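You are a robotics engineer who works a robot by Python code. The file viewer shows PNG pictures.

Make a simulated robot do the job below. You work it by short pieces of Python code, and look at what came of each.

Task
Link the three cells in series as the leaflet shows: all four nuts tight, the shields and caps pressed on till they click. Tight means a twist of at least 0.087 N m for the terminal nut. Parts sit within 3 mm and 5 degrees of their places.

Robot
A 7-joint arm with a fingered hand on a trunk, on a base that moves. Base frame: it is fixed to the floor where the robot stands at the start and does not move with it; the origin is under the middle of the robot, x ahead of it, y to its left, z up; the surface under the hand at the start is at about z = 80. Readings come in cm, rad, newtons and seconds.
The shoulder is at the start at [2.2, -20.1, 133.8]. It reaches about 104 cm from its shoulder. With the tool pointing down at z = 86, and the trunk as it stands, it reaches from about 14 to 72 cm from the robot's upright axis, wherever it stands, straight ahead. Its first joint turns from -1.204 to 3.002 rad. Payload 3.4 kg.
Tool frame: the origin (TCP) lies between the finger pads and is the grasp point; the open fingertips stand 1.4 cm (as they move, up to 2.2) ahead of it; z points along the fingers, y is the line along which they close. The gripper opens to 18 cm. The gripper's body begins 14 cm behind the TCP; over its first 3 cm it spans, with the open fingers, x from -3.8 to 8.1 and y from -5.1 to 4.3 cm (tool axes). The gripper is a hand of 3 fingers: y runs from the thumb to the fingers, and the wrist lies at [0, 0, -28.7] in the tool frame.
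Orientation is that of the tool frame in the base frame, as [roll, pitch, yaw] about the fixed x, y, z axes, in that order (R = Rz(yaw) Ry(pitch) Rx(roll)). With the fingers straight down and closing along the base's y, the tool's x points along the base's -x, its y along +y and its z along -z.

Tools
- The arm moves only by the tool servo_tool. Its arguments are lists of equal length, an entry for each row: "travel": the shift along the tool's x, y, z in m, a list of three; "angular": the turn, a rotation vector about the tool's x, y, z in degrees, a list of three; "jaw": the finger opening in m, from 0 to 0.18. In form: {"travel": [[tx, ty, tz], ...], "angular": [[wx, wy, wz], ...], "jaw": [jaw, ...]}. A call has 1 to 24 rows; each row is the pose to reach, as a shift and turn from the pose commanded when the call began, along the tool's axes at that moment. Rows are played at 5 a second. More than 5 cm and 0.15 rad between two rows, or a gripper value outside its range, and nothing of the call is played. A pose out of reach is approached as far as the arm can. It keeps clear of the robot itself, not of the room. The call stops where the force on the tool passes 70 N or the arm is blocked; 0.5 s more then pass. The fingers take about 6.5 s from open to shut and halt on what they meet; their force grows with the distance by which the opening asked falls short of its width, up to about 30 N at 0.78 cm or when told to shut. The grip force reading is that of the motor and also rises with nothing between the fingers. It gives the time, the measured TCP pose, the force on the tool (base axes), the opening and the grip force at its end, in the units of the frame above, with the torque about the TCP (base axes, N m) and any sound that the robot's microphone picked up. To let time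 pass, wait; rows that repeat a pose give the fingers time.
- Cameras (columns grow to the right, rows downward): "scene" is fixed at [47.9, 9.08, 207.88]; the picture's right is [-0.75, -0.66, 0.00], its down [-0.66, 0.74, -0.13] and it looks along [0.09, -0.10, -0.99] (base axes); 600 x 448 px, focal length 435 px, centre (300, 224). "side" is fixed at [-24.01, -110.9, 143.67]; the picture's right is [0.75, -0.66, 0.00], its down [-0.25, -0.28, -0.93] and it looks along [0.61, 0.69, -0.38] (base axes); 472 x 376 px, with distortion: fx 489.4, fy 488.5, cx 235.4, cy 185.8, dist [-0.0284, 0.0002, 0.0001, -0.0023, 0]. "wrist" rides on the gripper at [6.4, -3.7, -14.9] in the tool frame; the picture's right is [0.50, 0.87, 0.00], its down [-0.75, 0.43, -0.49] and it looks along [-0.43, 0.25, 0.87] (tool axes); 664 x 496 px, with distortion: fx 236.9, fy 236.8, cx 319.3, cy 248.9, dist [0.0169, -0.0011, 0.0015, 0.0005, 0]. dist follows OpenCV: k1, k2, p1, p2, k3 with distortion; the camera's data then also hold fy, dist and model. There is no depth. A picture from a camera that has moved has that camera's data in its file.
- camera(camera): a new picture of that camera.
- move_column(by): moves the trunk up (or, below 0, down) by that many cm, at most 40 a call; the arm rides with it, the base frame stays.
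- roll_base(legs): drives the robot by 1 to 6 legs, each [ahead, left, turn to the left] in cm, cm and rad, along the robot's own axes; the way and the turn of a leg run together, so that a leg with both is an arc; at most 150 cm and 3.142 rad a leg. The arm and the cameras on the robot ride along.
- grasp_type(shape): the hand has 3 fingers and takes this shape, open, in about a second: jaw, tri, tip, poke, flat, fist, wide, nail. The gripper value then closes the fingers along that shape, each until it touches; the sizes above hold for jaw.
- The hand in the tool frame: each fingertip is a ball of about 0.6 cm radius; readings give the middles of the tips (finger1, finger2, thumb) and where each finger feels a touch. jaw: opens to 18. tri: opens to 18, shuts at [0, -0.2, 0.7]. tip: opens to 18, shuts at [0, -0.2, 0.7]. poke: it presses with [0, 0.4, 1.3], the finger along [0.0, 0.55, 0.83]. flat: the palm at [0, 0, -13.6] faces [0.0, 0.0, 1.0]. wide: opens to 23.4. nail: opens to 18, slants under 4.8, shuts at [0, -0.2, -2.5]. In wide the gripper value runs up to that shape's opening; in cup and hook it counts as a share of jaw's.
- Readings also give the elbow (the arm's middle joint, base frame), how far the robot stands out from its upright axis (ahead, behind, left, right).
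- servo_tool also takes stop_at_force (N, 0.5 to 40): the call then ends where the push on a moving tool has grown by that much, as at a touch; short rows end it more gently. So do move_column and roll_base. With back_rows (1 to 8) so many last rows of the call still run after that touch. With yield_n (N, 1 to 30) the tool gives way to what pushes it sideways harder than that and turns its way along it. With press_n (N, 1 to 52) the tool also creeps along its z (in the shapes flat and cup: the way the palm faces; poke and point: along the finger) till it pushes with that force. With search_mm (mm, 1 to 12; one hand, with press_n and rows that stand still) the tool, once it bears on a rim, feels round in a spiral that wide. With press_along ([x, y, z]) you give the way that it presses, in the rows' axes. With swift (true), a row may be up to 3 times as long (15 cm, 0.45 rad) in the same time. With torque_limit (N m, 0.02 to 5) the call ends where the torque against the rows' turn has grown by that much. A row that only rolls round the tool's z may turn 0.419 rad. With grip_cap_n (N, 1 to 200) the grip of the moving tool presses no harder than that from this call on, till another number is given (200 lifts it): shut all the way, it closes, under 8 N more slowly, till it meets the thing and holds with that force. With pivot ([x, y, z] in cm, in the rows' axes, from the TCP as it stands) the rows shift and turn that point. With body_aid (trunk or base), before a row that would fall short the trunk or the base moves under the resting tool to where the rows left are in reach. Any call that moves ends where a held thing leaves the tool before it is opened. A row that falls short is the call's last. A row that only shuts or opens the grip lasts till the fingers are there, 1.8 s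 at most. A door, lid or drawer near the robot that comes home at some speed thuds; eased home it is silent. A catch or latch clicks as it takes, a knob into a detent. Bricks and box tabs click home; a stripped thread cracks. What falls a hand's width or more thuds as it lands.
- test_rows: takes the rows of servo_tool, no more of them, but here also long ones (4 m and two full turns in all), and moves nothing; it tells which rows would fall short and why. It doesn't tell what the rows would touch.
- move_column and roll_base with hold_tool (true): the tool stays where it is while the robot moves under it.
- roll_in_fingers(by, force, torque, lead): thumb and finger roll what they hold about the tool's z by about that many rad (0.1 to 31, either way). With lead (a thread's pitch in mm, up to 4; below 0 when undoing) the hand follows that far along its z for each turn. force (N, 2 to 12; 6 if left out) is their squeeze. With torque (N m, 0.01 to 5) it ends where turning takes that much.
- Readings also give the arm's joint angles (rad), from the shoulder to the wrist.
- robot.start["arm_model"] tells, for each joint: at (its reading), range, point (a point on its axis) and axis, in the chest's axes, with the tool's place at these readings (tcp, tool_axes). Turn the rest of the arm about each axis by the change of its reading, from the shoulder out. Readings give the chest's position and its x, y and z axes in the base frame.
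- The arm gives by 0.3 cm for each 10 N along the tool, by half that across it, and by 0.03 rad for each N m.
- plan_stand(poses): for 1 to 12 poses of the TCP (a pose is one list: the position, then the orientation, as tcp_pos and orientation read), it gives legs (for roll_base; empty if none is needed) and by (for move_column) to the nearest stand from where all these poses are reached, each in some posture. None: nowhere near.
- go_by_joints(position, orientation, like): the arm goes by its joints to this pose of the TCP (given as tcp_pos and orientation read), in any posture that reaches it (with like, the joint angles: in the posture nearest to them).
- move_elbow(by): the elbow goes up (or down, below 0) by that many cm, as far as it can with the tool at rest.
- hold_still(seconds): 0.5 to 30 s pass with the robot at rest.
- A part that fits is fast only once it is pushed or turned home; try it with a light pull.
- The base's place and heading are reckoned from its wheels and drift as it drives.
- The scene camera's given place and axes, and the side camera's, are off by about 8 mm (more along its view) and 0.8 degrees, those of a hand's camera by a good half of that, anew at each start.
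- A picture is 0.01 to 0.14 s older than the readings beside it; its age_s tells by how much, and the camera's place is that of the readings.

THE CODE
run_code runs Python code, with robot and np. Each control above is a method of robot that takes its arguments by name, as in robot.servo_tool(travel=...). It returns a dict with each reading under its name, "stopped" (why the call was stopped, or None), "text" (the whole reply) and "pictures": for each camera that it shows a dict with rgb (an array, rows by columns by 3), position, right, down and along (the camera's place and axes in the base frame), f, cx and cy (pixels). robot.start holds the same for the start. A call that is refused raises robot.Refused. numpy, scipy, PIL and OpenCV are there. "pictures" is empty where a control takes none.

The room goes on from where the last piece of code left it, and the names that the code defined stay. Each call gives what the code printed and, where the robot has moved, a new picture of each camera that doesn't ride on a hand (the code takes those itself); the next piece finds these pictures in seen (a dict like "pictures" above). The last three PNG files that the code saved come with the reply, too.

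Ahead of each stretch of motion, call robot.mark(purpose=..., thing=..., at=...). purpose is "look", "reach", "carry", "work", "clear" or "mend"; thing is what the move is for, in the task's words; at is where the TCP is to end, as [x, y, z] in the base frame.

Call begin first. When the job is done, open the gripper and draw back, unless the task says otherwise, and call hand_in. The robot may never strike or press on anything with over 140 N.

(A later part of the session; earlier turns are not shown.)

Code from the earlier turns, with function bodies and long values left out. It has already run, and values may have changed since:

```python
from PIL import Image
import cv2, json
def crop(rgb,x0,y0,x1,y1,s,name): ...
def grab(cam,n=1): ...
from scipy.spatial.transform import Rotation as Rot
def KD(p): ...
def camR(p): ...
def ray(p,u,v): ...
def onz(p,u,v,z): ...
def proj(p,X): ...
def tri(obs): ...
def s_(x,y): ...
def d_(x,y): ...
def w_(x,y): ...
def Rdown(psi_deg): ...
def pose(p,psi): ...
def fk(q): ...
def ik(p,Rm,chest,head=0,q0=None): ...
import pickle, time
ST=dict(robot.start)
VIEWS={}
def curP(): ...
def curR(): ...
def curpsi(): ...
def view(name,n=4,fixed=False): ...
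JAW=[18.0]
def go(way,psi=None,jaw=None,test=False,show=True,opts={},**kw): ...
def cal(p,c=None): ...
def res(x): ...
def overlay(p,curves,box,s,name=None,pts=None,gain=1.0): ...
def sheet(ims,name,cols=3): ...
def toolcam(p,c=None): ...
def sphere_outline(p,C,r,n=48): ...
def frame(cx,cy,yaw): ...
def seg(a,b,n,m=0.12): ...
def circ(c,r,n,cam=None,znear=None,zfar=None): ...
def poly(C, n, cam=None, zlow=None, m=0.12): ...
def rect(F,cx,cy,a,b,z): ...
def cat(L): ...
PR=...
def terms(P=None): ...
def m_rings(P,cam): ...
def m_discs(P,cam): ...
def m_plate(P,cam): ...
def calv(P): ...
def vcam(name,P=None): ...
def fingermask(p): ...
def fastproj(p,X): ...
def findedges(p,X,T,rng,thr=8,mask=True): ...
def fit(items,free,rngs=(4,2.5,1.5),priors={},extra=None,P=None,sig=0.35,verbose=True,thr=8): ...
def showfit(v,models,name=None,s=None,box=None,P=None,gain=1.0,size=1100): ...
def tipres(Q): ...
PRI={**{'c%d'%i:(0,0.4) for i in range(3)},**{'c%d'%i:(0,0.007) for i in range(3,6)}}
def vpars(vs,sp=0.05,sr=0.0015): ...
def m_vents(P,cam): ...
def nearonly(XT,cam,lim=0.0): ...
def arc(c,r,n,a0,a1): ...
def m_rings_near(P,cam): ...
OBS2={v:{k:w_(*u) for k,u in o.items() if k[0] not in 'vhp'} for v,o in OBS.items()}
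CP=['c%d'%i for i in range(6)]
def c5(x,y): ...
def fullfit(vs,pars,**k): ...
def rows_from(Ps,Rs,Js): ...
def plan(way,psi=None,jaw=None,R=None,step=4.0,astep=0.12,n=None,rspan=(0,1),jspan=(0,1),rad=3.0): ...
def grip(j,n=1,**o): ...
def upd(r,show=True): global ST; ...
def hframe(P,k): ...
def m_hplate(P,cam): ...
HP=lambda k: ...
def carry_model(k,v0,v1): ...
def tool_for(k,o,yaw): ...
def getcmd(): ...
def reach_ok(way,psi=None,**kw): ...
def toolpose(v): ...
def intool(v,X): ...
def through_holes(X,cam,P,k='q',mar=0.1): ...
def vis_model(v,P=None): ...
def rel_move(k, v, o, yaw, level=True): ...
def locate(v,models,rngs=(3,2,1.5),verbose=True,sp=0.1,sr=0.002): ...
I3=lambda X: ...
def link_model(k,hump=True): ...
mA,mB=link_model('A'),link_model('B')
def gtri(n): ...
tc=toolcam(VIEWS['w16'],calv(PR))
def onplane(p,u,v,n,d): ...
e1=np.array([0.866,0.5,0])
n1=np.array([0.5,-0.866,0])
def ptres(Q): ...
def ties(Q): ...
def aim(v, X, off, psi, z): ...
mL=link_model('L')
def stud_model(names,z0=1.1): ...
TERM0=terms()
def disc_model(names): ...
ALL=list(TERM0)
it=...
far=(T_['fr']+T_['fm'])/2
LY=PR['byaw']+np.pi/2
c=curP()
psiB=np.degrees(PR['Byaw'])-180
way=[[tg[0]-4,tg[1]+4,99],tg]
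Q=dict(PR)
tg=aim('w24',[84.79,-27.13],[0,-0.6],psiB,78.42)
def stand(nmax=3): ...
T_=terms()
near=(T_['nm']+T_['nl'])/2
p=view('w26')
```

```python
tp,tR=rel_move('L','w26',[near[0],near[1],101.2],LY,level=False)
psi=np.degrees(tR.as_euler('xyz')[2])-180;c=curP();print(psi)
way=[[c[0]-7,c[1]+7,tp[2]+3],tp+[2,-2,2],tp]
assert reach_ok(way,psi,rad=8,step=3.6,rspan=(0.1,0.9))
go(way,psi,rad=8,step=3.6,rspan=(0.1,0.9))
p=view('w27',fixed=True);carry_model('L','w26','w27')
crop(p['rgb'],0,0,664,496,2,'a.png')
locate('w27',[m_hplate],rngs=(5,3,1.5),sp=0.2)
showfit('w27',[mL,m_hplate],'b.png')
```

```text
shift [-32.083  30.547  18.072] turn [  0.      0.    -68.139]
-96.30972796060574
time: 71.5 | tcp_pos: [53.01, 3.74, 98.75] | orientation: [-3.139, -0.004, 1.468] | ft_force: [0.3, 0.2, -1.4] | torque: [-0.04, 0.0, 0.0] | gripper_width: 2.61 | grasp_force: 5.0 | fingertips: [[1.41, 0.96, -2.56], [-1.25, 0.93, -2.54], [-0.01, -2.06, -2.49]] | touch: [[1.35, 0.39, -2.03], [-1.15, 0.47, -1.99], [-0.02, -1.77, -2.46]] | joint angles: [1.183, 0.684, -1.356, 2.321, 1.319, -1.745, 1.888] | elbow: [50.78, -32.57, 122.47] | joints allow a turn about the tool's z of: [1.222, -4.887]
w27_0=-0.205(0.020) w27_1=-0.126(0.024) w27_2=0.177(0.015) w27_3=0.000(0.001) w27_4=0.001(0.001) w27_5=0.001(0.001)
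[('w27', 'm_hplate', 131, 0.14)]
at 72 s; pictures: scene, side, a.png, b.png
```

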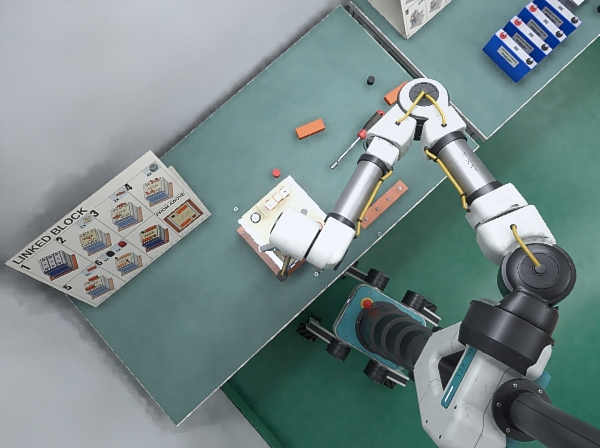

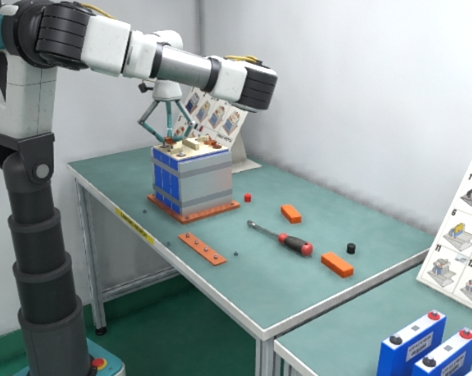

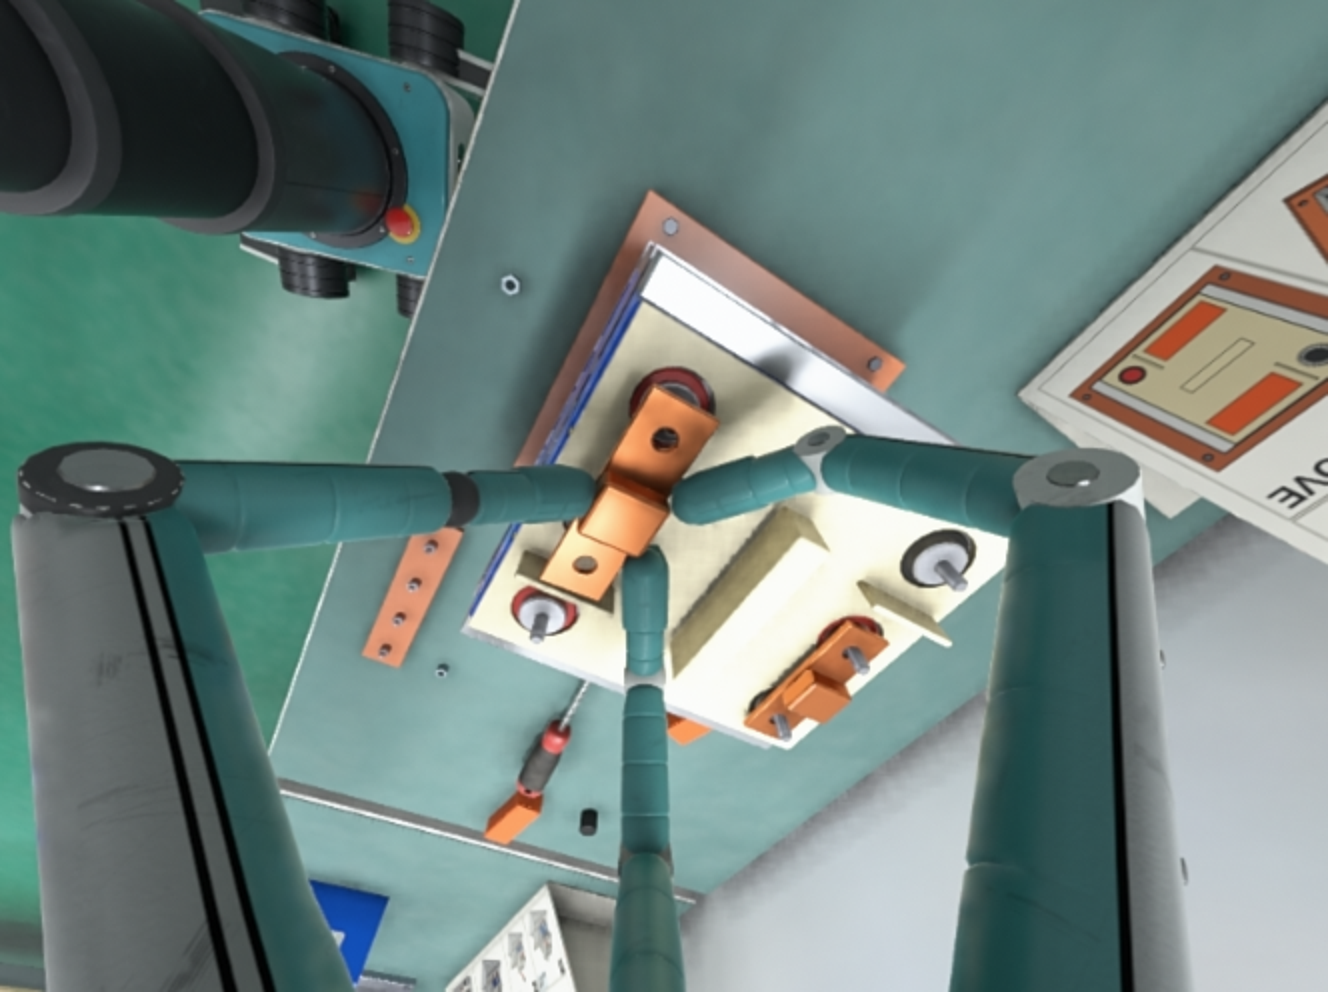

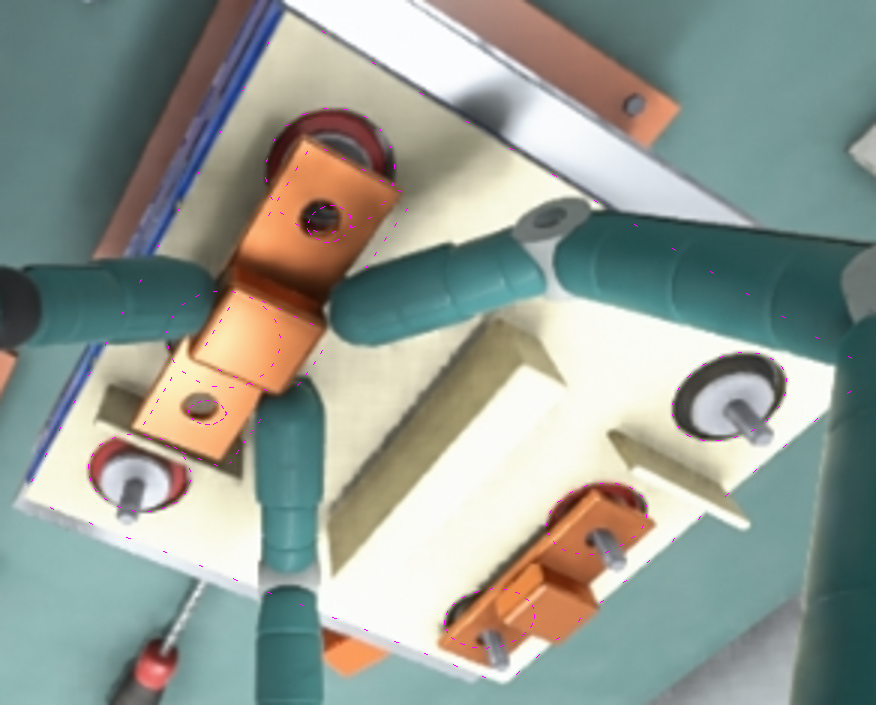

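```python
OBS2['w27']={k:w_(*u) for k,u in dict(nutC=(511,285),nutA=(442,672)).items()}
OBS2['w21']={k:w_(*u) for k,u in dict(nutB=(1086,323),nutD=(457,413),bfr=(644,191),sfr=(664,227),tFL=(573,850)).items()}
def plate_model(holes):
    def m_pl(P,cam):
        F,Rm=hframe(P,'q');L=poly(rect(I3,0,0,P['pa'],P['pb'],0),20,m=0.03)
        for n in holes:
            sx={'n':-1,'f':1}[n[0]];sy={'r':-1,'m':0,'l':1}[n[1]];a=np.arctan2(*(cam-TERM0[n])[1::-1])-PR['qyaw']
            L.append(arc([sx*P['half'],sy*P['pitch'],0],P['ph'],16,a-2.2,a+2.2))
        X,T=cat(L);return F(X),T@Rm.T
    return m_pl
items=[('w2',m_vents),('w3',m_vents),('w2',m_rings_near),('w3',m_rings_near),('w3',m_plate),('w4',m_plate),('w5',m_plate),
 ('w13',plate_model(ALL)),('w15',plate_model(ALL)),('w21',plate_model(['nr','nm','nl'])),('w22',plate_model(['nr','nm','nl'])),('w23',plate_model(['nr','nm','nl'])),('w27',plate_model(['fl'])),
 ('w11',mA),('w13',mA),('w15',mA),('w16',mA),('w17',mA),('w18',mA),('w3',mB),('w1',mB),('w24',mB)]+it+[('w27',stud_model(['nr','fl','fm','fr'])),('w27',disc_model(['nr','fl']))]
VS=['w1','w2','w3','w4','w5','w11','w13','w15','w16','w17','w18','w21','w22','w23','w24','w27']
def ties(Q): return [(Q['qz']-Q['bz']-0.3)/0.1,Q['qrx']/0.001,Q['qry']/0.001,(Q['Az']-Q['zT']-0.3)/0.1,(Q['Az']-Q['Bz'])/0.01]
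BAP=['bx','by','byaw','bz','pitch','half','vent','vent2','rr','hr','rd','sr','sh','hd2','rd2','px','py','pyaw','zT','pa','pb','ph']+HP('q')+['Ax','Ay','Az','Ayaw','Bx','By','Bz','Byaw','La','Lb','Lh','Ha','Hb','Hh']
PRI.update(pitch=(5.0,0.003),half=(6.1,0.005))
t0=time.time()
fit(items,CP+vpars(VS,0.07,0.0012)+BAP,rngs=(3,1.5),priors=PRI,extra=lambda Q:np.r_[tipres(Q)*0.5,ptres(Q),ties(Q)])
print(time.time()-t0)
for n in('nutA','nutB','nutC','nutD'): print(n,gtri(n))
print('link depth on table',intool('w18',[PR['Ax'],PR['Ay'],PR['Az']]))
for v in VS: print(v,toolpose(v)[0]-VIEWS[v]['tcp'])
```

```text
c0=-0.134(0.028) c1=-0.377(0.075) c2=-0.011(0.134) c3=0.003(0.001) c4=0.007(0.001) c5=0.003(0.001) w1_0=0.135(0.053) w1_1=0.068(0.053) w1_2=0.001(0.056) w1_3=-0.001(0.001) w1_4=0.001(0.001) w1_5=0.000(0.001) w2_0=-0.046(0.041) w2_1=-0.038(0.039) w2_2=0.027(0.041) w2_3=0.000(0.001) w2_4=-0.000(0.001) w2_5=0.000(0.001) w3_0=0.017(0.033) w3_1=0.035(0.035) w3_2=-0.095(0.031) w3_3=0.001(0.001) w3_4=-0.000(0.001) w3_5=-0.000(0.001) w4_0=0.107(0.047) w4_1=-0.013(0.044) w4_2=0.056(0.044) w4_3=0.000(0.001) w4_4=0.001(0.001) w4_5=-0.000(0.001) w5_0=-0.000(0.044) w5_1=0.005(0.039) w5_2=-0.086(0.042) w5_3=0.001(0.001) w5_4=0.000(0.001) w5_5=0.001(0.001) w11_0=0.056(0.046) w11_1=-0.057(0.045) w11_2=-0.104(0.040) w11_3=-0.000(0.001) w11_4=0.000(0.001) w11_5=0.001(0.001) w13_0=-0.088(0.025) w13_1=0.024(0.026) w13_2=-0.050(0.024) w13_3=-0.000(0.001) w13_4=-0.000(0.001) w13_5=-0.001(0.000) w15_0=0.017(0.027) w15_1=-0.012(0.028) w15_2=-0.035(0.025) w15_3=-0.001(0.001) w15_4=0.000(0.001) w15_5=-0.000(0.001) w16_0=-0.023(0.035) w16_1=-0.019(0.035) w16_2=0.041(0.040) w16_3=0.001(0.001) w16_4=0.000(0.001) w16_5=-0.000(0.001) w17_0=0.015(0.033) w17_1=0.008(0.033) w17_2=0.005(0.034) w17_3=0.000(0.001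) w17_4=-0.000(0.001) w17_5=0.000(0.001) w18_0=0.008(0.033) w18_1=-0.010(0.033) w18_2=0.021(0.034) w18_3=0.000(0.001) w18_4=-0.000(0.001) w18_5=-0.000(0.001) w21_0=-0.047(0.026) w21_1=0.017(0.027) w21_2=-0.016(0.025) w21_3=0.000(0.001) w21_4=-0.001(0.001) w21_5=-0.001(0.001) w22_0=-0.051(0.026) w22_1=0.020(0.028) w22_2=0.059(0.026) w22_3=-0.001(0.001) w22_4=-0.000(0.001) w22_5=-0.001(0.001) w23_0=-0.025(0.028) w23_1=0.034(0.030) w23_2=-0.000(0.027) w23_3=-0.000(0.001) w23_4=-0.000(0.001) w23_5=-0.000(0.001) w24_0=-0.123(0.047) w24_1=-0.013(0.045) w24_2=0.036(0.043) w24_3=0.000(0.001) w24_4=-0.001(0.001) w24_5=0.000(0.001) w27_0=0.005(0.048) w27_1=-0.078(0.045) w27_2=0.126(0.033) w27_3=0.000(0.001) w27_4=0.000(0.001) w27_5=0.001(0.001) bx=58.407(0.026) by=0.896(0.027) byaw=-0.103(0.001) bz=97.986(0.154) pitch=5.002(0.002) half=6.097(0.003) vent=0.687(0.007) vent2=0.494(0.008) rr=1.320(0.005) hr=0.649(0.017) rd=0.982(0.007) sr=0.289(0.003) sh=2.026(0.039) hd2=0.710(0.039) rd2=0.988(0.002) px=63.368(0.046) py=33.518(0.043) pyaw=-0.760(0.001) zT=80.302(0.156) pa=8.599(0.005) pb=7.408(0.005) ph=1.406(0.002) qx=58.460(0.026) qy=0.944(0.027) qz=98.420(0.153) qrx=-0.001(0.001) qry=-0.000(0.001) qyaw=-0.104(0.001) Ax=79.072(0.031) Ay=-4.475(0.033) Az=80.507(0.154) Ayaw=1.845(0.001) Bx=84.790(0.046) By=-27.359(0.041) Bz=80.508(0.154) Byaw=2.651(0.002) La=3.640(0.005) Lb=1.044(0.003) Lh=0.412(0.002) Ha=0.882(0.005) Hb=1.050(0.005) Hh=0.755(0.010)
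[('w2', 'm_vents', 36, 0.06), ('w3', 'm_vents', 36, 0.08), ('w2', 'm_rings_near', 132, 0.06), ('w3', 'm_rings_near', 121, 0.09), ('w3', 'm_plate', 131, 0.11), ('w4', 'm_plate', 127, 0.06), ('w5', 'm_plate', 117, 0.08), ('w13', 'm_pl', 141, 0.09), ('w15', 'm_pl', 176, 0.08), ('w21', 'm_pl', 108, 0.06), ('w22', 'm_pl', 106, 0.08), ('w23', 'm_pl', 109, 0.06), ('w27', 'm_pl', 72, 0.08), ('w11', 'linkA', 74, 0.08), ('w13', 'linkA', 74, 0.11), ('w15', 'linkA', 74, 0.14), ('w16', 'linkA', 70, 0.13), ('w17', 'linkA', 68, 0.13), ('w18', 'linkA', 67, 0.15), ('w3', 'linkB', 74, 0.22), ('w1', 'linkB', 74, 0.2), ('w24', 'linkB', 69, 0.1), ('w21', 'm_studs', 52, 0.17), ('w15', 'm_studs', 78, 0.2), ('w13', 'm_studs', 64, 0.22), ('w21', 'm_disc', 96, 0.19), ('w15', 'm_disc', 144, 0.17), ('w13', 'm_disc', 118, 0.15), ('w27', 'm_studs', 52, 0.15), ('w27', 'm_disc', 48, 0.18)]
38.72950053215027
nutA [ 47.617 -31.362  80.859]
nutB [ 37.769 -16.096  80.818]
nutC [43.753  4.955 80.757]
nutD [73.978  6.535 80.722]
link depth on table [-0.111 -0.634 -2.303]
w1 [-0.028  0.098  0.048]
w2 [-0.05  -0.013 -0.05 ]
w3 [-0.072 -0.026 -0.058]
w4 [-0.01   0.086  0.098]
w5 [ 0.176 -0.042  0.004]
w11 [-0.004 -0.06   0.012]
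w13 [ 0.012 -0.061  0.027]
w15 [-0.076 -0.052  0.069]
w16 [-0.083 -0.056 -0.002]
w17 [ 0.086  0.012 -0.046]
w18 [ 0.041 -0.149 -0.045]
w21 [-0.062  0.027  0.108]
w22 [-0.105 -0.084  0.115]
w23 [-0.06   0.007 -0.094]
w24 [ 0.062  0.218 -0.027]
w27 [ 0.078  0.002 -0.008]
at 72 s; pictures: none, as the robot has not moved
```

```python
dz=0.15
PR['c1']+=-0.492*dz;PR['c2']+=0.871*dz
for k in('bz','qz','Az','Bz'): PR[k]-=dz
PR['zT']-=dz+0.1;PR['pt']=0.4
TERM0=terms();T_=terms();near=(T_['nm']+T_['nl'])/2;far=(T_['fr']+T_['fm'])/2;LY=PR['byaw']+np.pi/2
o,Rt=toolpose('w27');X=o+Rt@[0.05,-0.72,-2.17]
PR.update(Lx=X[0],Ly=X[1],Lz=X[2],Lrx=0,Lry=0,Lyaw=LY)
Q=dict(PR);fit([('w27',link_model('L',False))],['Lx','Ly','Lyaw','La','Lb'],P=Q);print(intool('w27',[Q['Lx'],Q['Ly'],Q['Lz']]))
showfit('w27',[mL],'b.png',P=Q)
for k in HP('L'): PR[k]=Q[k]
tp,tR=rel_move('L','w27',[near[0],near[1],98.45],LY,level=False)
assert np.linalg.norm((tp-curP())[:2])<0.5
go([[tp[0],tp[1],curP()[2]-0.3],tp],R=tR,step=0.3,rspan=(0,0.2),rad=0.15,opts=dict(stop_at_force=2.5))
p=view('w28',fixed=True);locate('w28',[plate_model(['fl'])]);print(toolpose('w28')[0])
crop(p['rgb'],230,170,410,330,7,'a.png')
```

```text
Lx=52.375(0.004) Ly=3.875(0.006) Lyaw=1.468(0.002) La=3.647(0.009) Lb=1.031(0.005)
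[('w27', 'linkL', 56, 0.12)]
[ 0.059 -0.733 -2.17 ]
shift [ 0.222  0.134 -2.465] turn [0.    0.    0.003]
STOPPED stopped in row 10: the force on the tool changed by as much as was asked; the commanded pose now lies on the row's line, as far along as the tool got
time: 74.1 | tcp_pos: [53.27, 3.98, 96.76] | orientation: [-3.137, -0.004, 1.466] | ft_force: [-0.5, 0.7, -0.7] | torque: [-0.03, -0.01, 0.0] | gripper_width: 2.64 | grasp_force: 5.1 | fingertips: [[1.41, 0.96, -2.56], [-1.25, 0.93, -2.54], [0.0, -2.22, -2.45]] | touch: [[1.31, 0.41, -1.99], [-1.07, 0.47, -1.88], [0.05, -1.81, -2.5]] | joint angles: [1.152, 0.681, -1.381, 2.297, 1.271, -1.723, 1.869] | elbow: [50.14, -32.3, 121.4] | joints allow a turn about the tool's z of: [1.222, -4.887] | stopped in row 10: the force on the tool changed by as much as was asked; the commanded pose now lies on the row's line, as far along as the tool got
w28_0=-0.008(0.017) w28_1=0.072(0.022) w28_2=0.010(0.015) w28_3=-0.001(0.001) w28_4=-0.000(0.001) w28_5=-0.000(0.001)
[('w28', 'm_pl', 70, 0.06)]
[53.388  3.843 96.78 ]
at 74 s; pictures: scene, side, b.png, a.png
```

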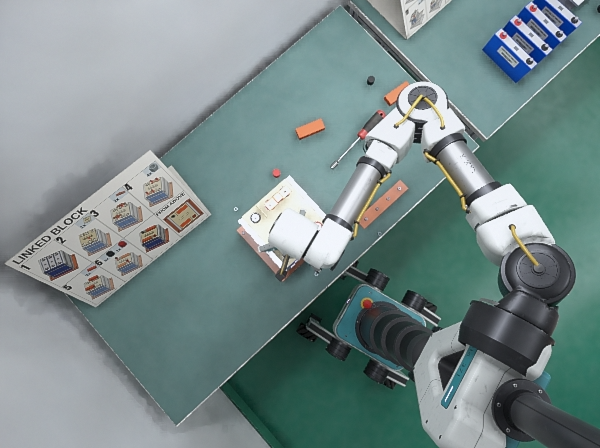

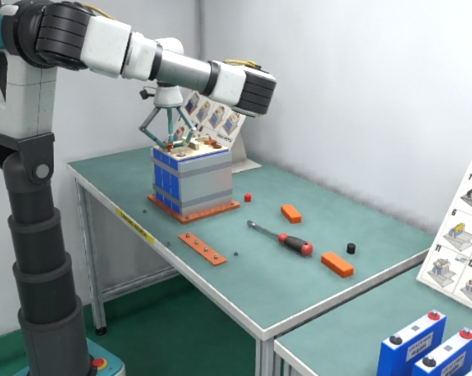

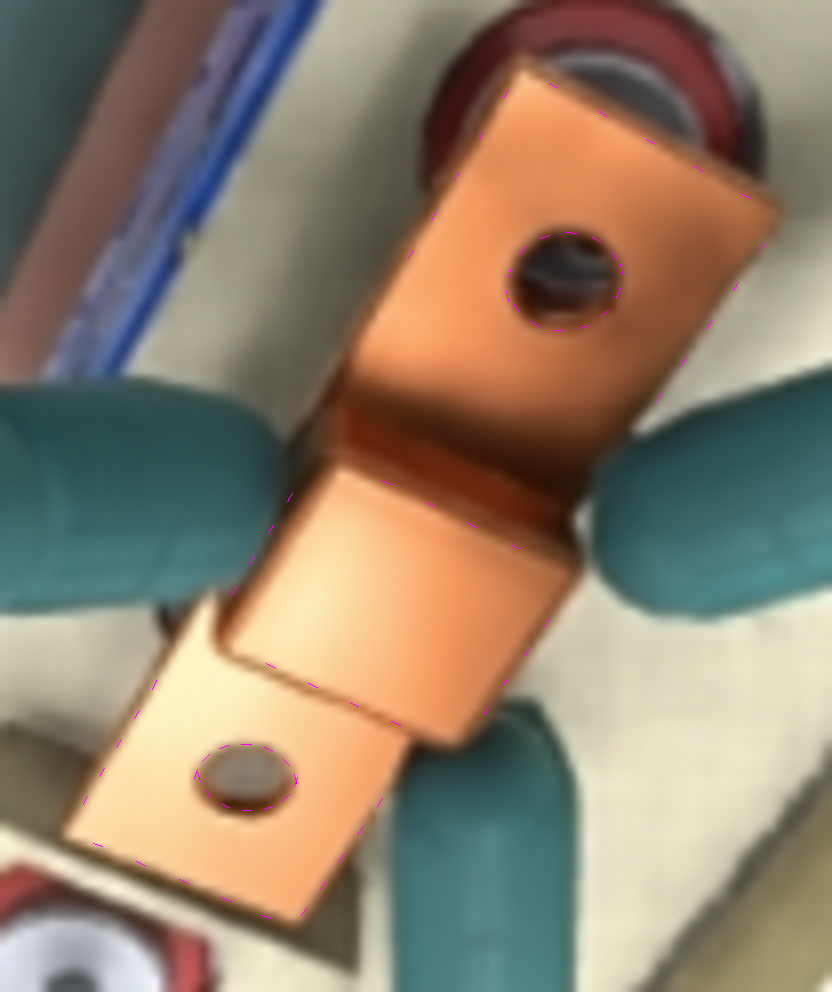

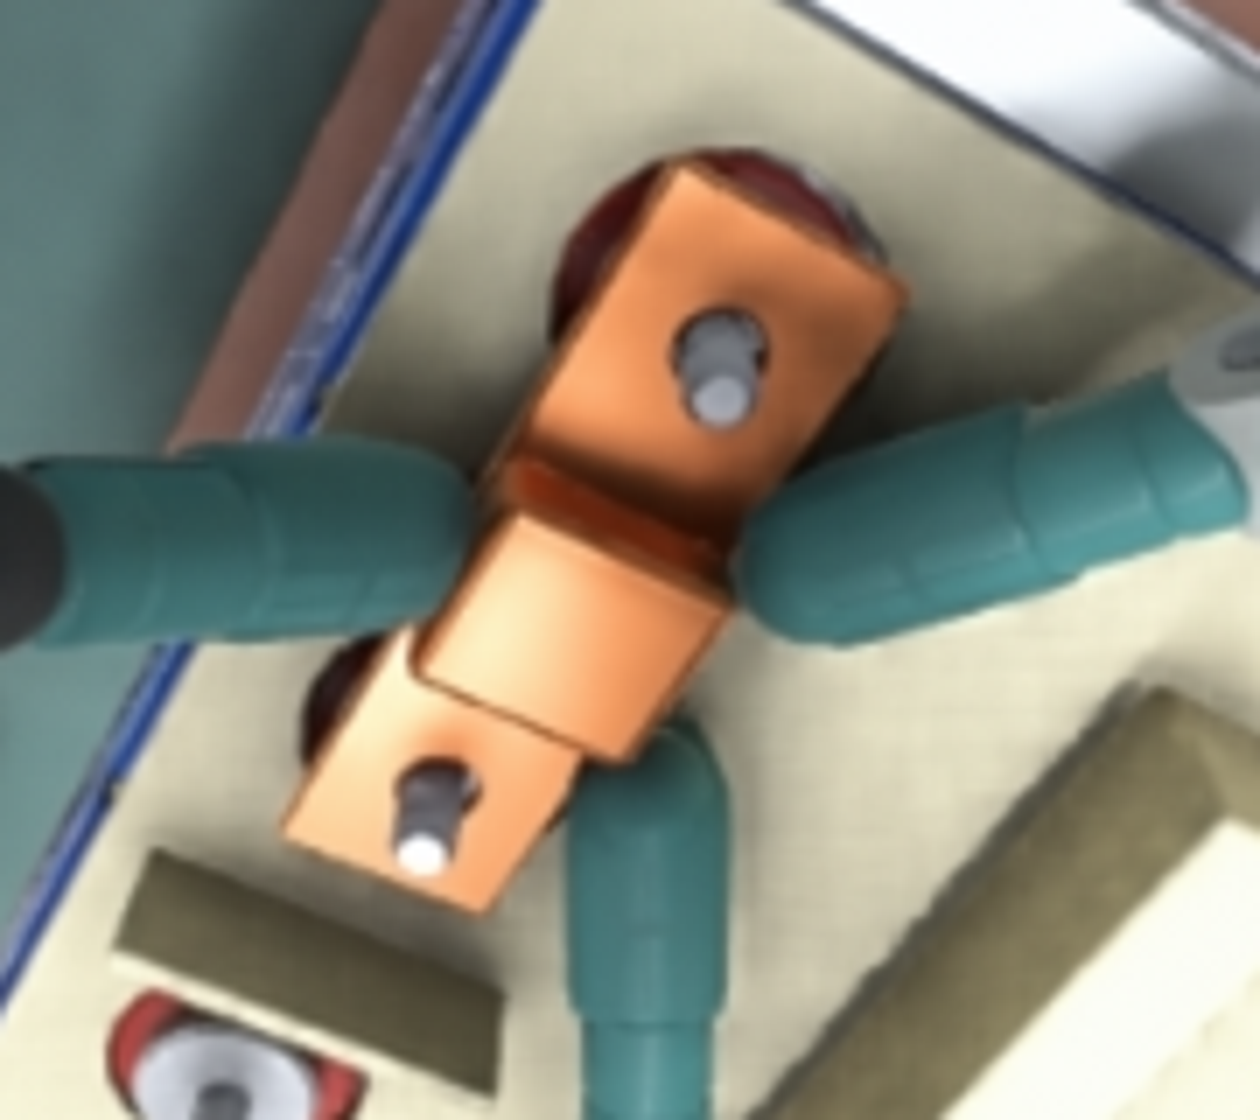

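```python
PR.update(Nr=0.5,Nh=0.7,Ni=0.28)
def nut_model(k,side=True):
    def m(P,cam):
        F,Rm=hframe(P,k);F0,Rm0=hframe(PR,k);c=(cam-F0([0,0,0]))@Rm0
        R_=P['Nr']/np.cos(np.pi/6);V=[[R_*np.cos(a),R_*np.sin(a),P['Nh']] for a in np.radians(np.arange(6)*60+30)]
        L=poly(V,4,c,0,m=0.25)
        if side:
            for i in range(6):
                a,b=np.array(V[i]),np.array(V[(i+1)%6]);n=np.array([np.cos(np.radians(60*i+60)),np.sin(np.radians(60*i+60)),0])
                if n@c/c[2]>0.3: L.append(seg(a,b,4,0.25))
        L.append(circ([0,0,P['Nh']],P['Ni'],12))
        X,T=cat(L);return F(X),T@Rm.T
    m.__name__='nut'+k;return m
NM={}
for n in 'ABCD':
    X=gtri('nut'+n);PR.update(zip(HP('N'+n),[X[0],X[1],PR['zT'],0,0,0]));NM[n]=nut_model('N'+n)
NV={'A':['w1','w2','w27'],'B':['w2','w11','w13','w15','w21','w22'],'C':['w3','w27','w28'],'D':['w15','w16','w17','w20','w22']}
def rectify(v,X,z,half=1.5,n=300):
    g=np.linspace(half,-half,n);G=np.stack([X[0]+g[:,None]+0*g[None],X[1]+g[None]+0*g[:,None],np.full((n,n),z)],-1).reshape(-1,3)
    u=fastproj(vcam(v),G).reshape(n,n,2).astype(np.float32)
    return cv2.remap(VIEWS[v]['rgb'].astype(np.float32),u[...,0],u[...,1],cv2.INTER_CUBIC)
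toim=lambda a,g=1.0:Image.fromarray(np.clip(a*g,0,255).astype(np.uint8))
ims=[]
for n in 'ABCD':
    for i in range(6):
        ims.append(toim(rectify(NV[n][i],[PR['N'+n+'x'],PR['N'+n+'y']],80.7,n=240)) if i<len(NV[n]) else Image.new('RGB',(240,240)))
sheet(ims,'a.png',6)
# rib top corners from w22 / w28 crops (7x, origin 230,170)
c7=lambda x,y:(230+x/7-0.5,170+y/7-0.5)
Fb=lambda X:Rot.from_euler('z',-PR['byaw']).apply(np.array(X)-[PR['bx'],PR['by'],0])
for v,lo_,hi_ in[('w22',[(141,878),(490,1015)],[(98,975),(480,1120)]),('w28',[(158,848),(505,990)],[(113,948),(497,1098)])]:
    for a,b in zip(lo_,hi_):
        B=onz(vcam(v),*c7(*a),PR['qz']);zs=np.linspace(98.5,101,100);d=[np.linalg.norm((onz(vcam(v),*c7(*b),z)-B)[:2]) for z in zs];print(Fb(B),zs[np.argmin(d)],min(d))
```

```text
[ 8.074  2.661 98.27 ] 99.66161616161617 0.05773533412773369
[ 4.133  2.687 98.27 ] 99.68686868686869 0.00927471009943655
[-7.965 -2.518 98.27 ] 99.73737373737374 0.05770852519580219
[-4.068 -2.492 98.27 ] 99.73737373737374 0.011736075524949556
at 74 s; pictures: a.png
```

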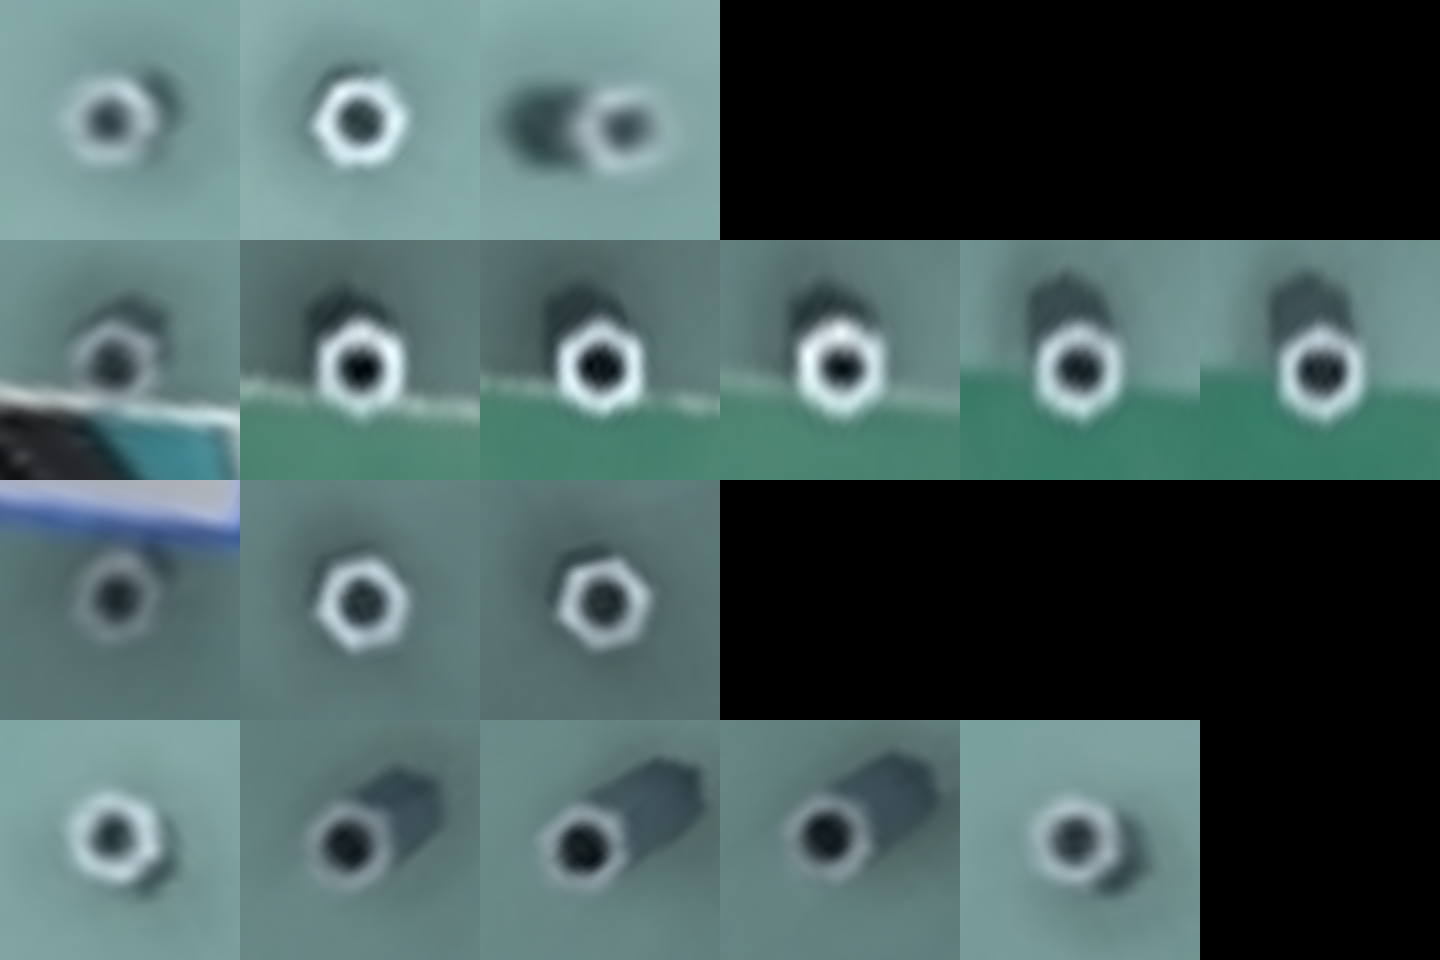

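```python
for n,y in zip('ABCD',(0,30,20,-20)): PR['N'+n+'yaw']=np.radians(y)
NV={'A':['w1','w2'],'B':['w11','w13','w15','w21','w22'],'C':['w3','w27','w28'],'D':['w15','w16','w17','w22']}
fit([(v,NM[n]) for n in NV for v in NV[n]],['N'+n+s for n in 'ABCD' for s in('x','y','yaw')]+['Nr','Nh','Ni'],rngs=(2,1.5,1.2),thr=5)
sheet([showfit(v,[NM[n]],size=300) for n in NV for v in NV[n]],'a.png',5)
Q=dict(PR);fit([(v,NM['D']) for v in('w16','w17','w18')],['NDx','NDy','NDz','NDyaw','Nr','Nh'],P=Q,rngs=(2,1.5,1.2),thr=5)
print({n:round(np.degrees(PR['N'+n+'yaw']),1) for n in 'ABCD'})
# jaw-shape finger geometry from w7 (shut)
tc=toolcam(VIEWS['w7'],calv(PR))
for nm,u,off in[('DIP',(723,453),0.7),('PIP',(848,508),0.8)]:
    X=onplane(tc,*w_(*u),n1,off);print('f1',nm,round(X@e1,2),round(X[2],2))
for nm,u,off in[('DIP',(557,481),0),('PIP',(389,497),0.8)]:
    X=onplane(tc,*w_(*u),[1,0,0],off);print('th',nm,round(-X[1],2),round(X[2],2))
sheet([crop(VIEWS['w7']['side']['rgb'],120,60,180,130,10,'c.png'),crop(VIEWS['w24']['side']['rgb'],280,140,350,210,10,'c.png')],'c.png',2)
crop(VIEWS['w7']['rgb'],250,200,390,320,8,'b.png')
```

```text
NAx=47.609(0.010) NAy=-31.352(0.010) NAyaw=0.030(0.072) NBx=37.736(0.007) NBy=-16.080(0.005) NByaw=0.512(0.035) NCx=43.732(0.008) NCy=4.921(0.008) NCyaw=1.150(0.061) NDx=73.969(0.006) NDy=6.559(0.007) NDyaw=-0.360(0.040) Nr=0.524(0.003) Nh=0.772(0.007) Ni=0.277(0.004)
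Traceback (most recent call last):
  File "code47", line 4, in <module>
    fit([(v,NM[n]) for n in NV for v in NV[n]],['N'+n+s for n in 'ABCD' for s in('x','y','yaw')]+['Nr','Nh','Ni'],rngs=(2,1.5,1.2),thr=5)
    ~~~^^^^^^^^^^^^^^^^^^^^^^^^^^^^^^^^^^^^^^^^^^^^^^^^^^^^^^^^^^^^^^^^^^^^^^^^^^^^^^^^^^^^^^^^^^^^^^^^^^^^^^^^^^^^^^^^^^^^^^^^^^^^^^^^^^
  File "code13", line 83, in fit
    print([(d[0],d[1].__name__,len(r),round(float(np.median(abs(r))),2) if len(r) else None) for d,r in zip(D,raw(s.x)[1])])
                                                                                                              ~~~^^^^^
  File "code13", line 74, in raw
    return Q,[((fastproj(cams[v],m(Q,c)[0][ok])-e)*n).sum(1) for v,m,c,e,n,ok in D]
                                 ~~~~~~~~~^^^^
IndexError: boolean index did not match indexed array along axis 0; size of axis is 48 but size of corresponding boolean axis is 44
at 74 s; pictures: none, as the robot has not moved
```

```python
def nut_model(k,side=True):
    def m(P,cam):
        F,Rm=hframe(P,k);F0,Rm0=hframe(PR,k);c=(cam-F0([0,0,0]))@Rm0
        R_=P['Nr']/np.cos(np.pi/6);V=[[R_*np.cos(a),R_*np.sin(a),P['Nh']] for a in np.radians(np.arange(6)*60+30)]
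        L=poly(V,4,c,0,m=0.25)
        L.append(circ([0,0,P['Nh']],P['Ni'],16))
        X,T=cat(L);return F(X),T@Rm.T
    m.__name__='nut'+k;return m
for n in 'ABCD': NM[n]=nut_model('N'+n)
def hexyaw(v,X,z,r0=0.47,r1=0.6):
    t=np.arange(120)*np.pi/60;r=np.linspace(r0,r1,5)
    G=np.stack([X[0]+np.outer(r,np.cos(t)),X[1]+np.outer(r,np.sin(t)),np.full((5,120),z)],-1).reshape(-1,3)
    u=fastproj(vcam(v),G).reshape(5,120,2).astype(np.float32)
    a=cv2.remap(VIEWS[v]['rgb'].astype(np.float32),u[...,0],u[...,1],cv2.INTER_CUBIC)[...,[0,2]].mean((0,2))
    h=(a*np.exp(6j*t)).mean();return round((np.degrees(np.angle(h))/6+30)%60,1),round(abs(h),1)
for n in NV: print(n,[(v,hexyaw(v,[PR['N'+n+'x'],PR['N'+n+'y']],80.82)) for v in NV[n]])
sheet([showfit(v,[NM[n]],size=300) for n in NV for v in NV[n]],'a.png',5)
Q=dict(PR);fit([(v,NM['D']) for v in('w16','w17','w18','w22')],['NDx','NDy','NDz','NDyaw','Nr','Nh'],P=Q,rngs=(2,1.5,1.2),thr=5)
tc=toolcam(VIEWS['w7'],calv(PR))
for nm,u,off in[('DIP',(723,453),0.7),('PIP',(848,508),0.8)]:
    X=onplane(tc,*w_(*u),n1,off);print('f1',nm,round(X@e1,2),round(X[2],2))
for nm,u,off in[('DIP',(557,481),0),('PIP',(389,497),0.8)]:
    X=onplane(tc,*w_(*u),[1,0,0],off);print('th',nm,round(-X[1],2),round(X[2],2))
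sheet([crop(VIEWS['w7']['side']['rgb'],120,60,180,130,10,'c.png'),crop(VIEWS['w24']['side']['rgb'],280,140,350,210,10,'c.png')],'c.png',2)
crop(VIEWS['w7']['rgb'],250,200,390,320,8,'b.png')
```

```text
A [('w1', (np.float64(0.7), np.float64(1.6))), ('w2', (np.float64(1.8), np.float64(5.7)))]
B [('w11', (np.float64(30.2), np.float64(7.1))), ('w13', (np.float64(29.9), np.float64(8.2))), ('w15', (np.float64(29.9), np.float64(6.9))), ('w21', (np.float64(30.8), np.float64(4.4))), ('w22', (np.float64(31.9), np.float64(4.5)))]
C [('w3', (np.float64(17.3), np.float64(1.3))), ('w27', (np.float64(11.7), np.float64(5.6))), ('w28', (np.float64(13.9), np.float64(7.0)))]
D [('w15', (np.float64(41.5), np.float64(4.1))), ('w16', (np.float64(39.7), np.float64(1.9))), ('w17', (np.float64(43.6), np.float64(2.7))), ('w22', (np.float64(39.4), np.float64(2.6)))]
NDx=73.967(0.007) NDy=6.578(0.012) NDz=80.011(0.014) NDyaw=-0.340(0.042) Nr=0.511(0.006) Nh=0.804(0.013)
[('w16', 'nutND', 40, 0.07), ('w17', 'nutND', 40, 0.16), ('w18', 'nutND', 40, 0.15), ('w22', 'nutND', 40, 0.11)]
f1 DIP 3.09 -1.95
f1 PIP 4.89 -6.79
th DIP 2.87 -2.3
th PIP 5.78 -7.1
at 74 s; pictures: a.png, c.png, b.png
```

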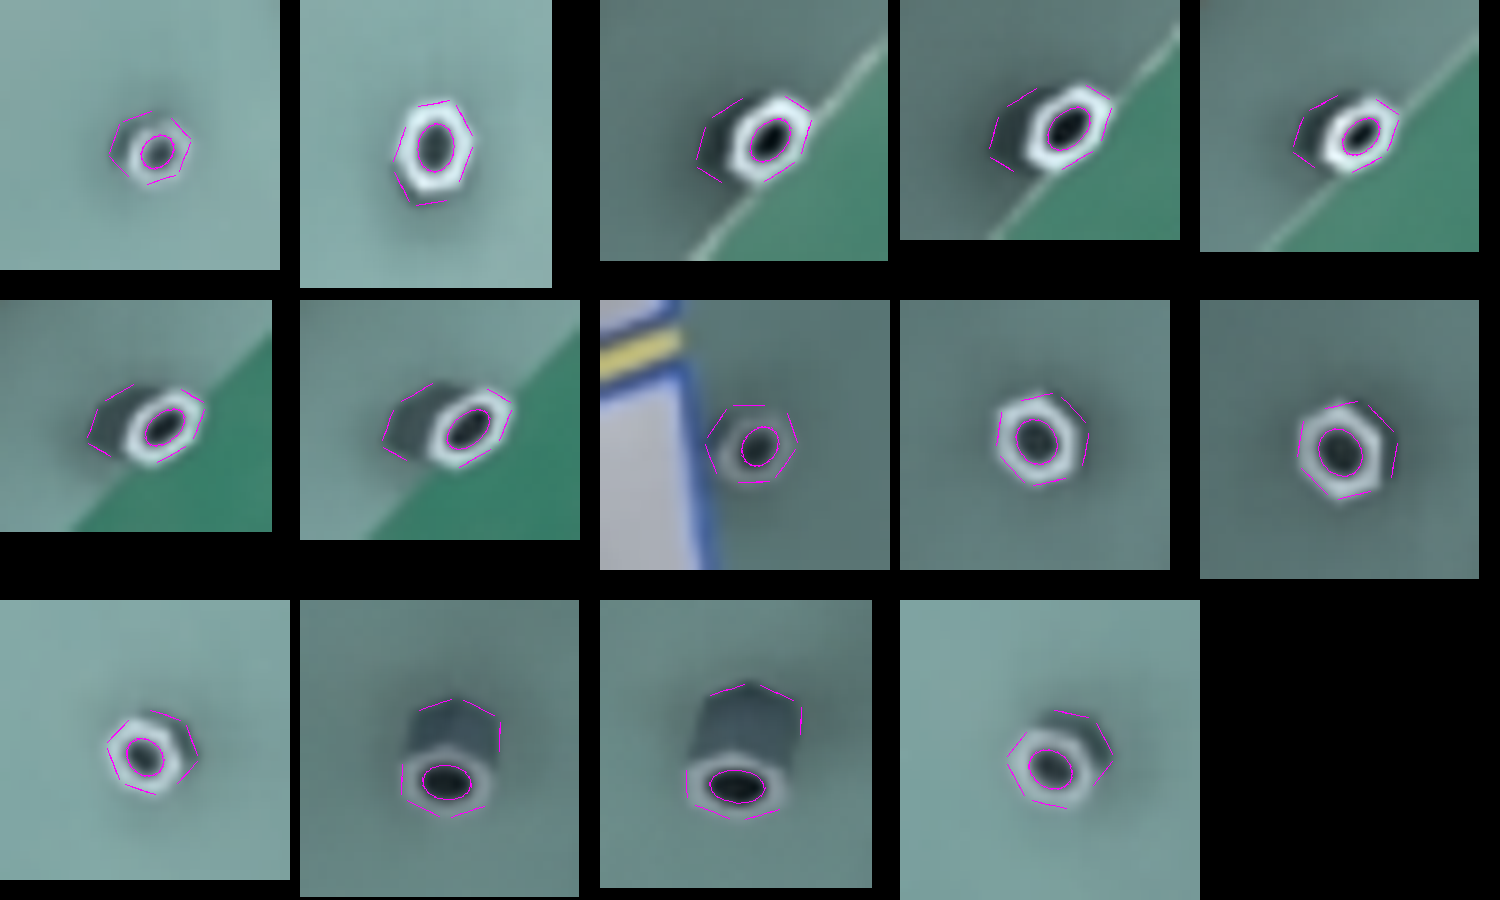

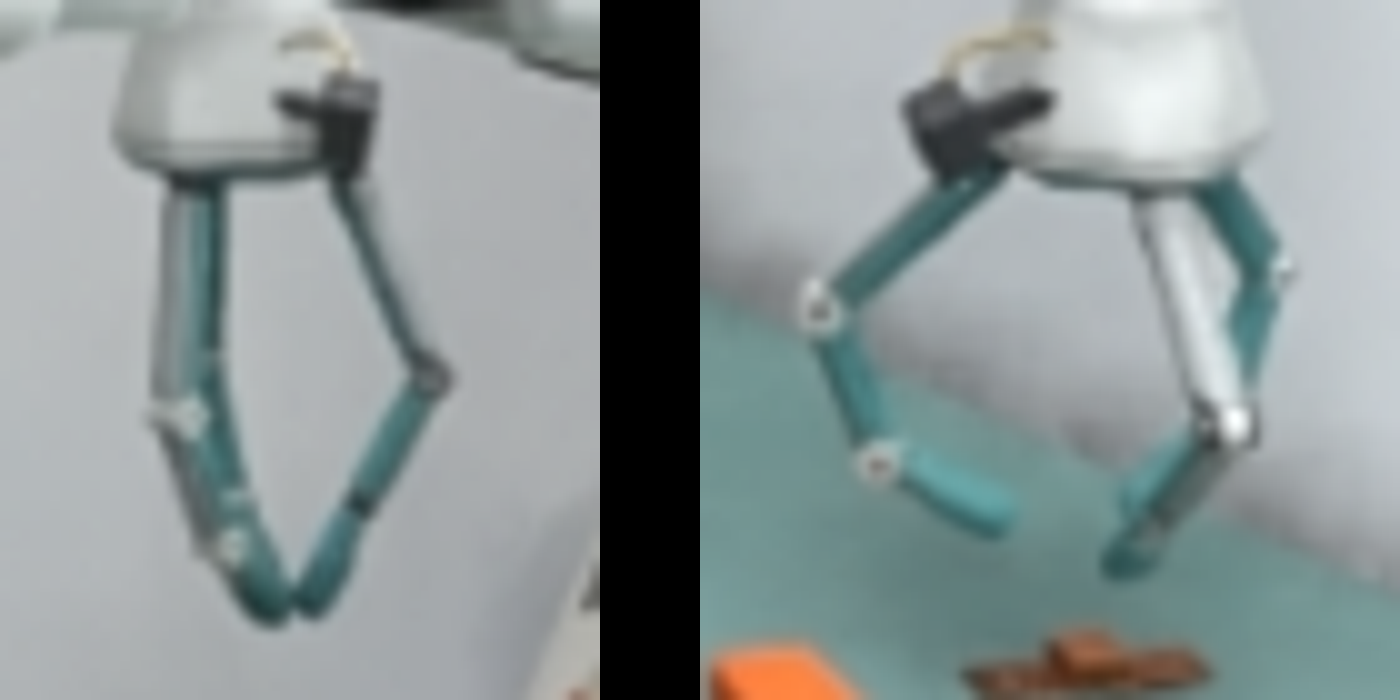

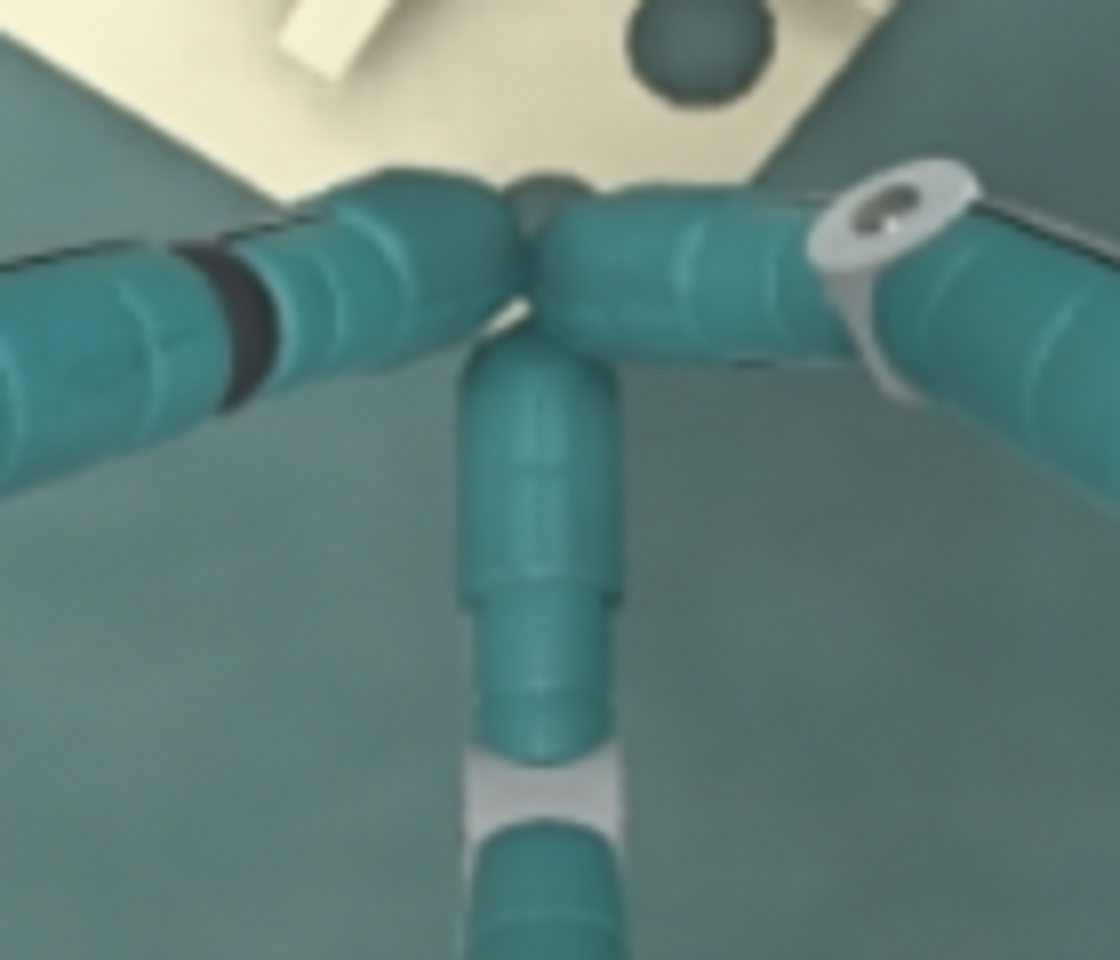

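```python
PR['Nh']=0.8;PR['zT']=80.03
for n,y in zip('ABCD',(1.5,30.3,13,41)): PR['N'+n+'yaw']=np.radians(y);PR['N'+n+'z']=80.03
c=curP();robot.mark(purpose='clear',thing='second link',at=list(c+[0,0,9]))
grip(4.2)
upd(robot.move_column(by=9.0))
p=view('w29',fixed=True);crop(p['rgb'],0,0,664,496,2,'a.png')
locate('w29',[plate_model(['fl','nr'])]);print(toolpose('w29')[0])
PR.update(Lx=near[0],Ly=near[1],Lz=98.85,Lrx=0,Lry=0,Lyaw=LY);Q=dict(PR);fit([('w29',mL)],['Lx','Ly','Lyaw','La','Lb','Ha','Hb','Hh'],P=Q);print(near,LY);LINKN=[Q[k] for k in HP('L')]
crop(p['rgb'],200,100,480,350,5,'b.png')
tc=toolcam(VIEWS['w21'],calv(PR))
for nm,u,off in[('DIP',(821,438),0.7),('PIP',(1078,471),0.8),('PIP outer',(1147,475),0.8)]:
    X=onplane(tc,*w_(*u),n1,off);print('f1',nm,round(X@e1,2),round(X[2],2))
print('C',Fb([PR['NCx'],PR['NCy'],0]),'D',Fb([PR['NDx'],PR['NDy'],0]))
print('strap corner',Fb(onz(vcam('w21'),*w_(645,241),95)),'base corner',Fb(gtri('bfr')))
```

```text
time: 75.3 | tcp_pos: [53.16, 3.86, 96.82] | orientation: [-3.139, -0.004, 1.468] | ft_force: [0.3, 0.2, -0.1] | mean force: [0.06, 0.09, -0.21] | torque: [0.01, 0.0, -0.01] | gripper_width: 4.27 | grasp_force: 0.2 | fingertips: [[2.28, 1.37, -2.51], [-2.33, 1.4, -2.44], [0.06, -2.78, -2.49]] | joint angles: [1.152, 0.681, -1.381, 2.3, 1.271, -1.723, 1.871] | elbow: [50.14, -32.3, 121.4] | joints allow a turn about the tool's z of: [1.222, -4.887]
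time: 77.2 | tcp_pos: [53.29, 3.88, 105.79] | orientation: [-3.137, -0.002, 1.468] | ft_force: [0.6, -0.4, 0.3] | torque: [0.0, 0.0, -0.01] | gripper_width: 4.29 | grasp_force: 0.2 | fingertips: [[2.38, 1.4, -2.59], [-2.47, 1.41, -2.42], [0.06, -2.78, -2.49]] | joint angles: [0.956, 0.625, -1.18, 2.29, 1.192, -1.885, 1.813] | elbow: [48.01, -30.95, 124.97]
w29_0=0.031(0.038) w29_1=-0.010(0.044) w29_2=-0.012(0.023) w29_3=0.000(0.002) w29_4=-0.001(0.001) w29_5=0.001(0.001)
[('w29', 'm_pl', 64, 0.08)]
[ 53.349   3.836 105.701]
Lx=52.710(0.006) Ly=4.011(0.008) Lyaw=1.465(0.002) La=3.679(0.011) Lb=1.061(0.008) Ha=0.858(0.012) Hb=0.950(0.012) Hh=0.713(0.041)
[('w29', 'linkL', 74, 0.11)]
[52.598  4.008 97.836] 1.4682219367575593
f1 DIP 5.42 -3.7
f1 PIP 7.81 -8.19
f1 PIP outer 8.23 -8.75
C [-15.01    2.501   0.   ] D [14.9    7.226  0.   ]
strap corner [ 8.897 -9.073 95.   ] base corner [  9.951 -11.192  80.856]
at 77 s; pictures: scene, side, a.png, b.png
```

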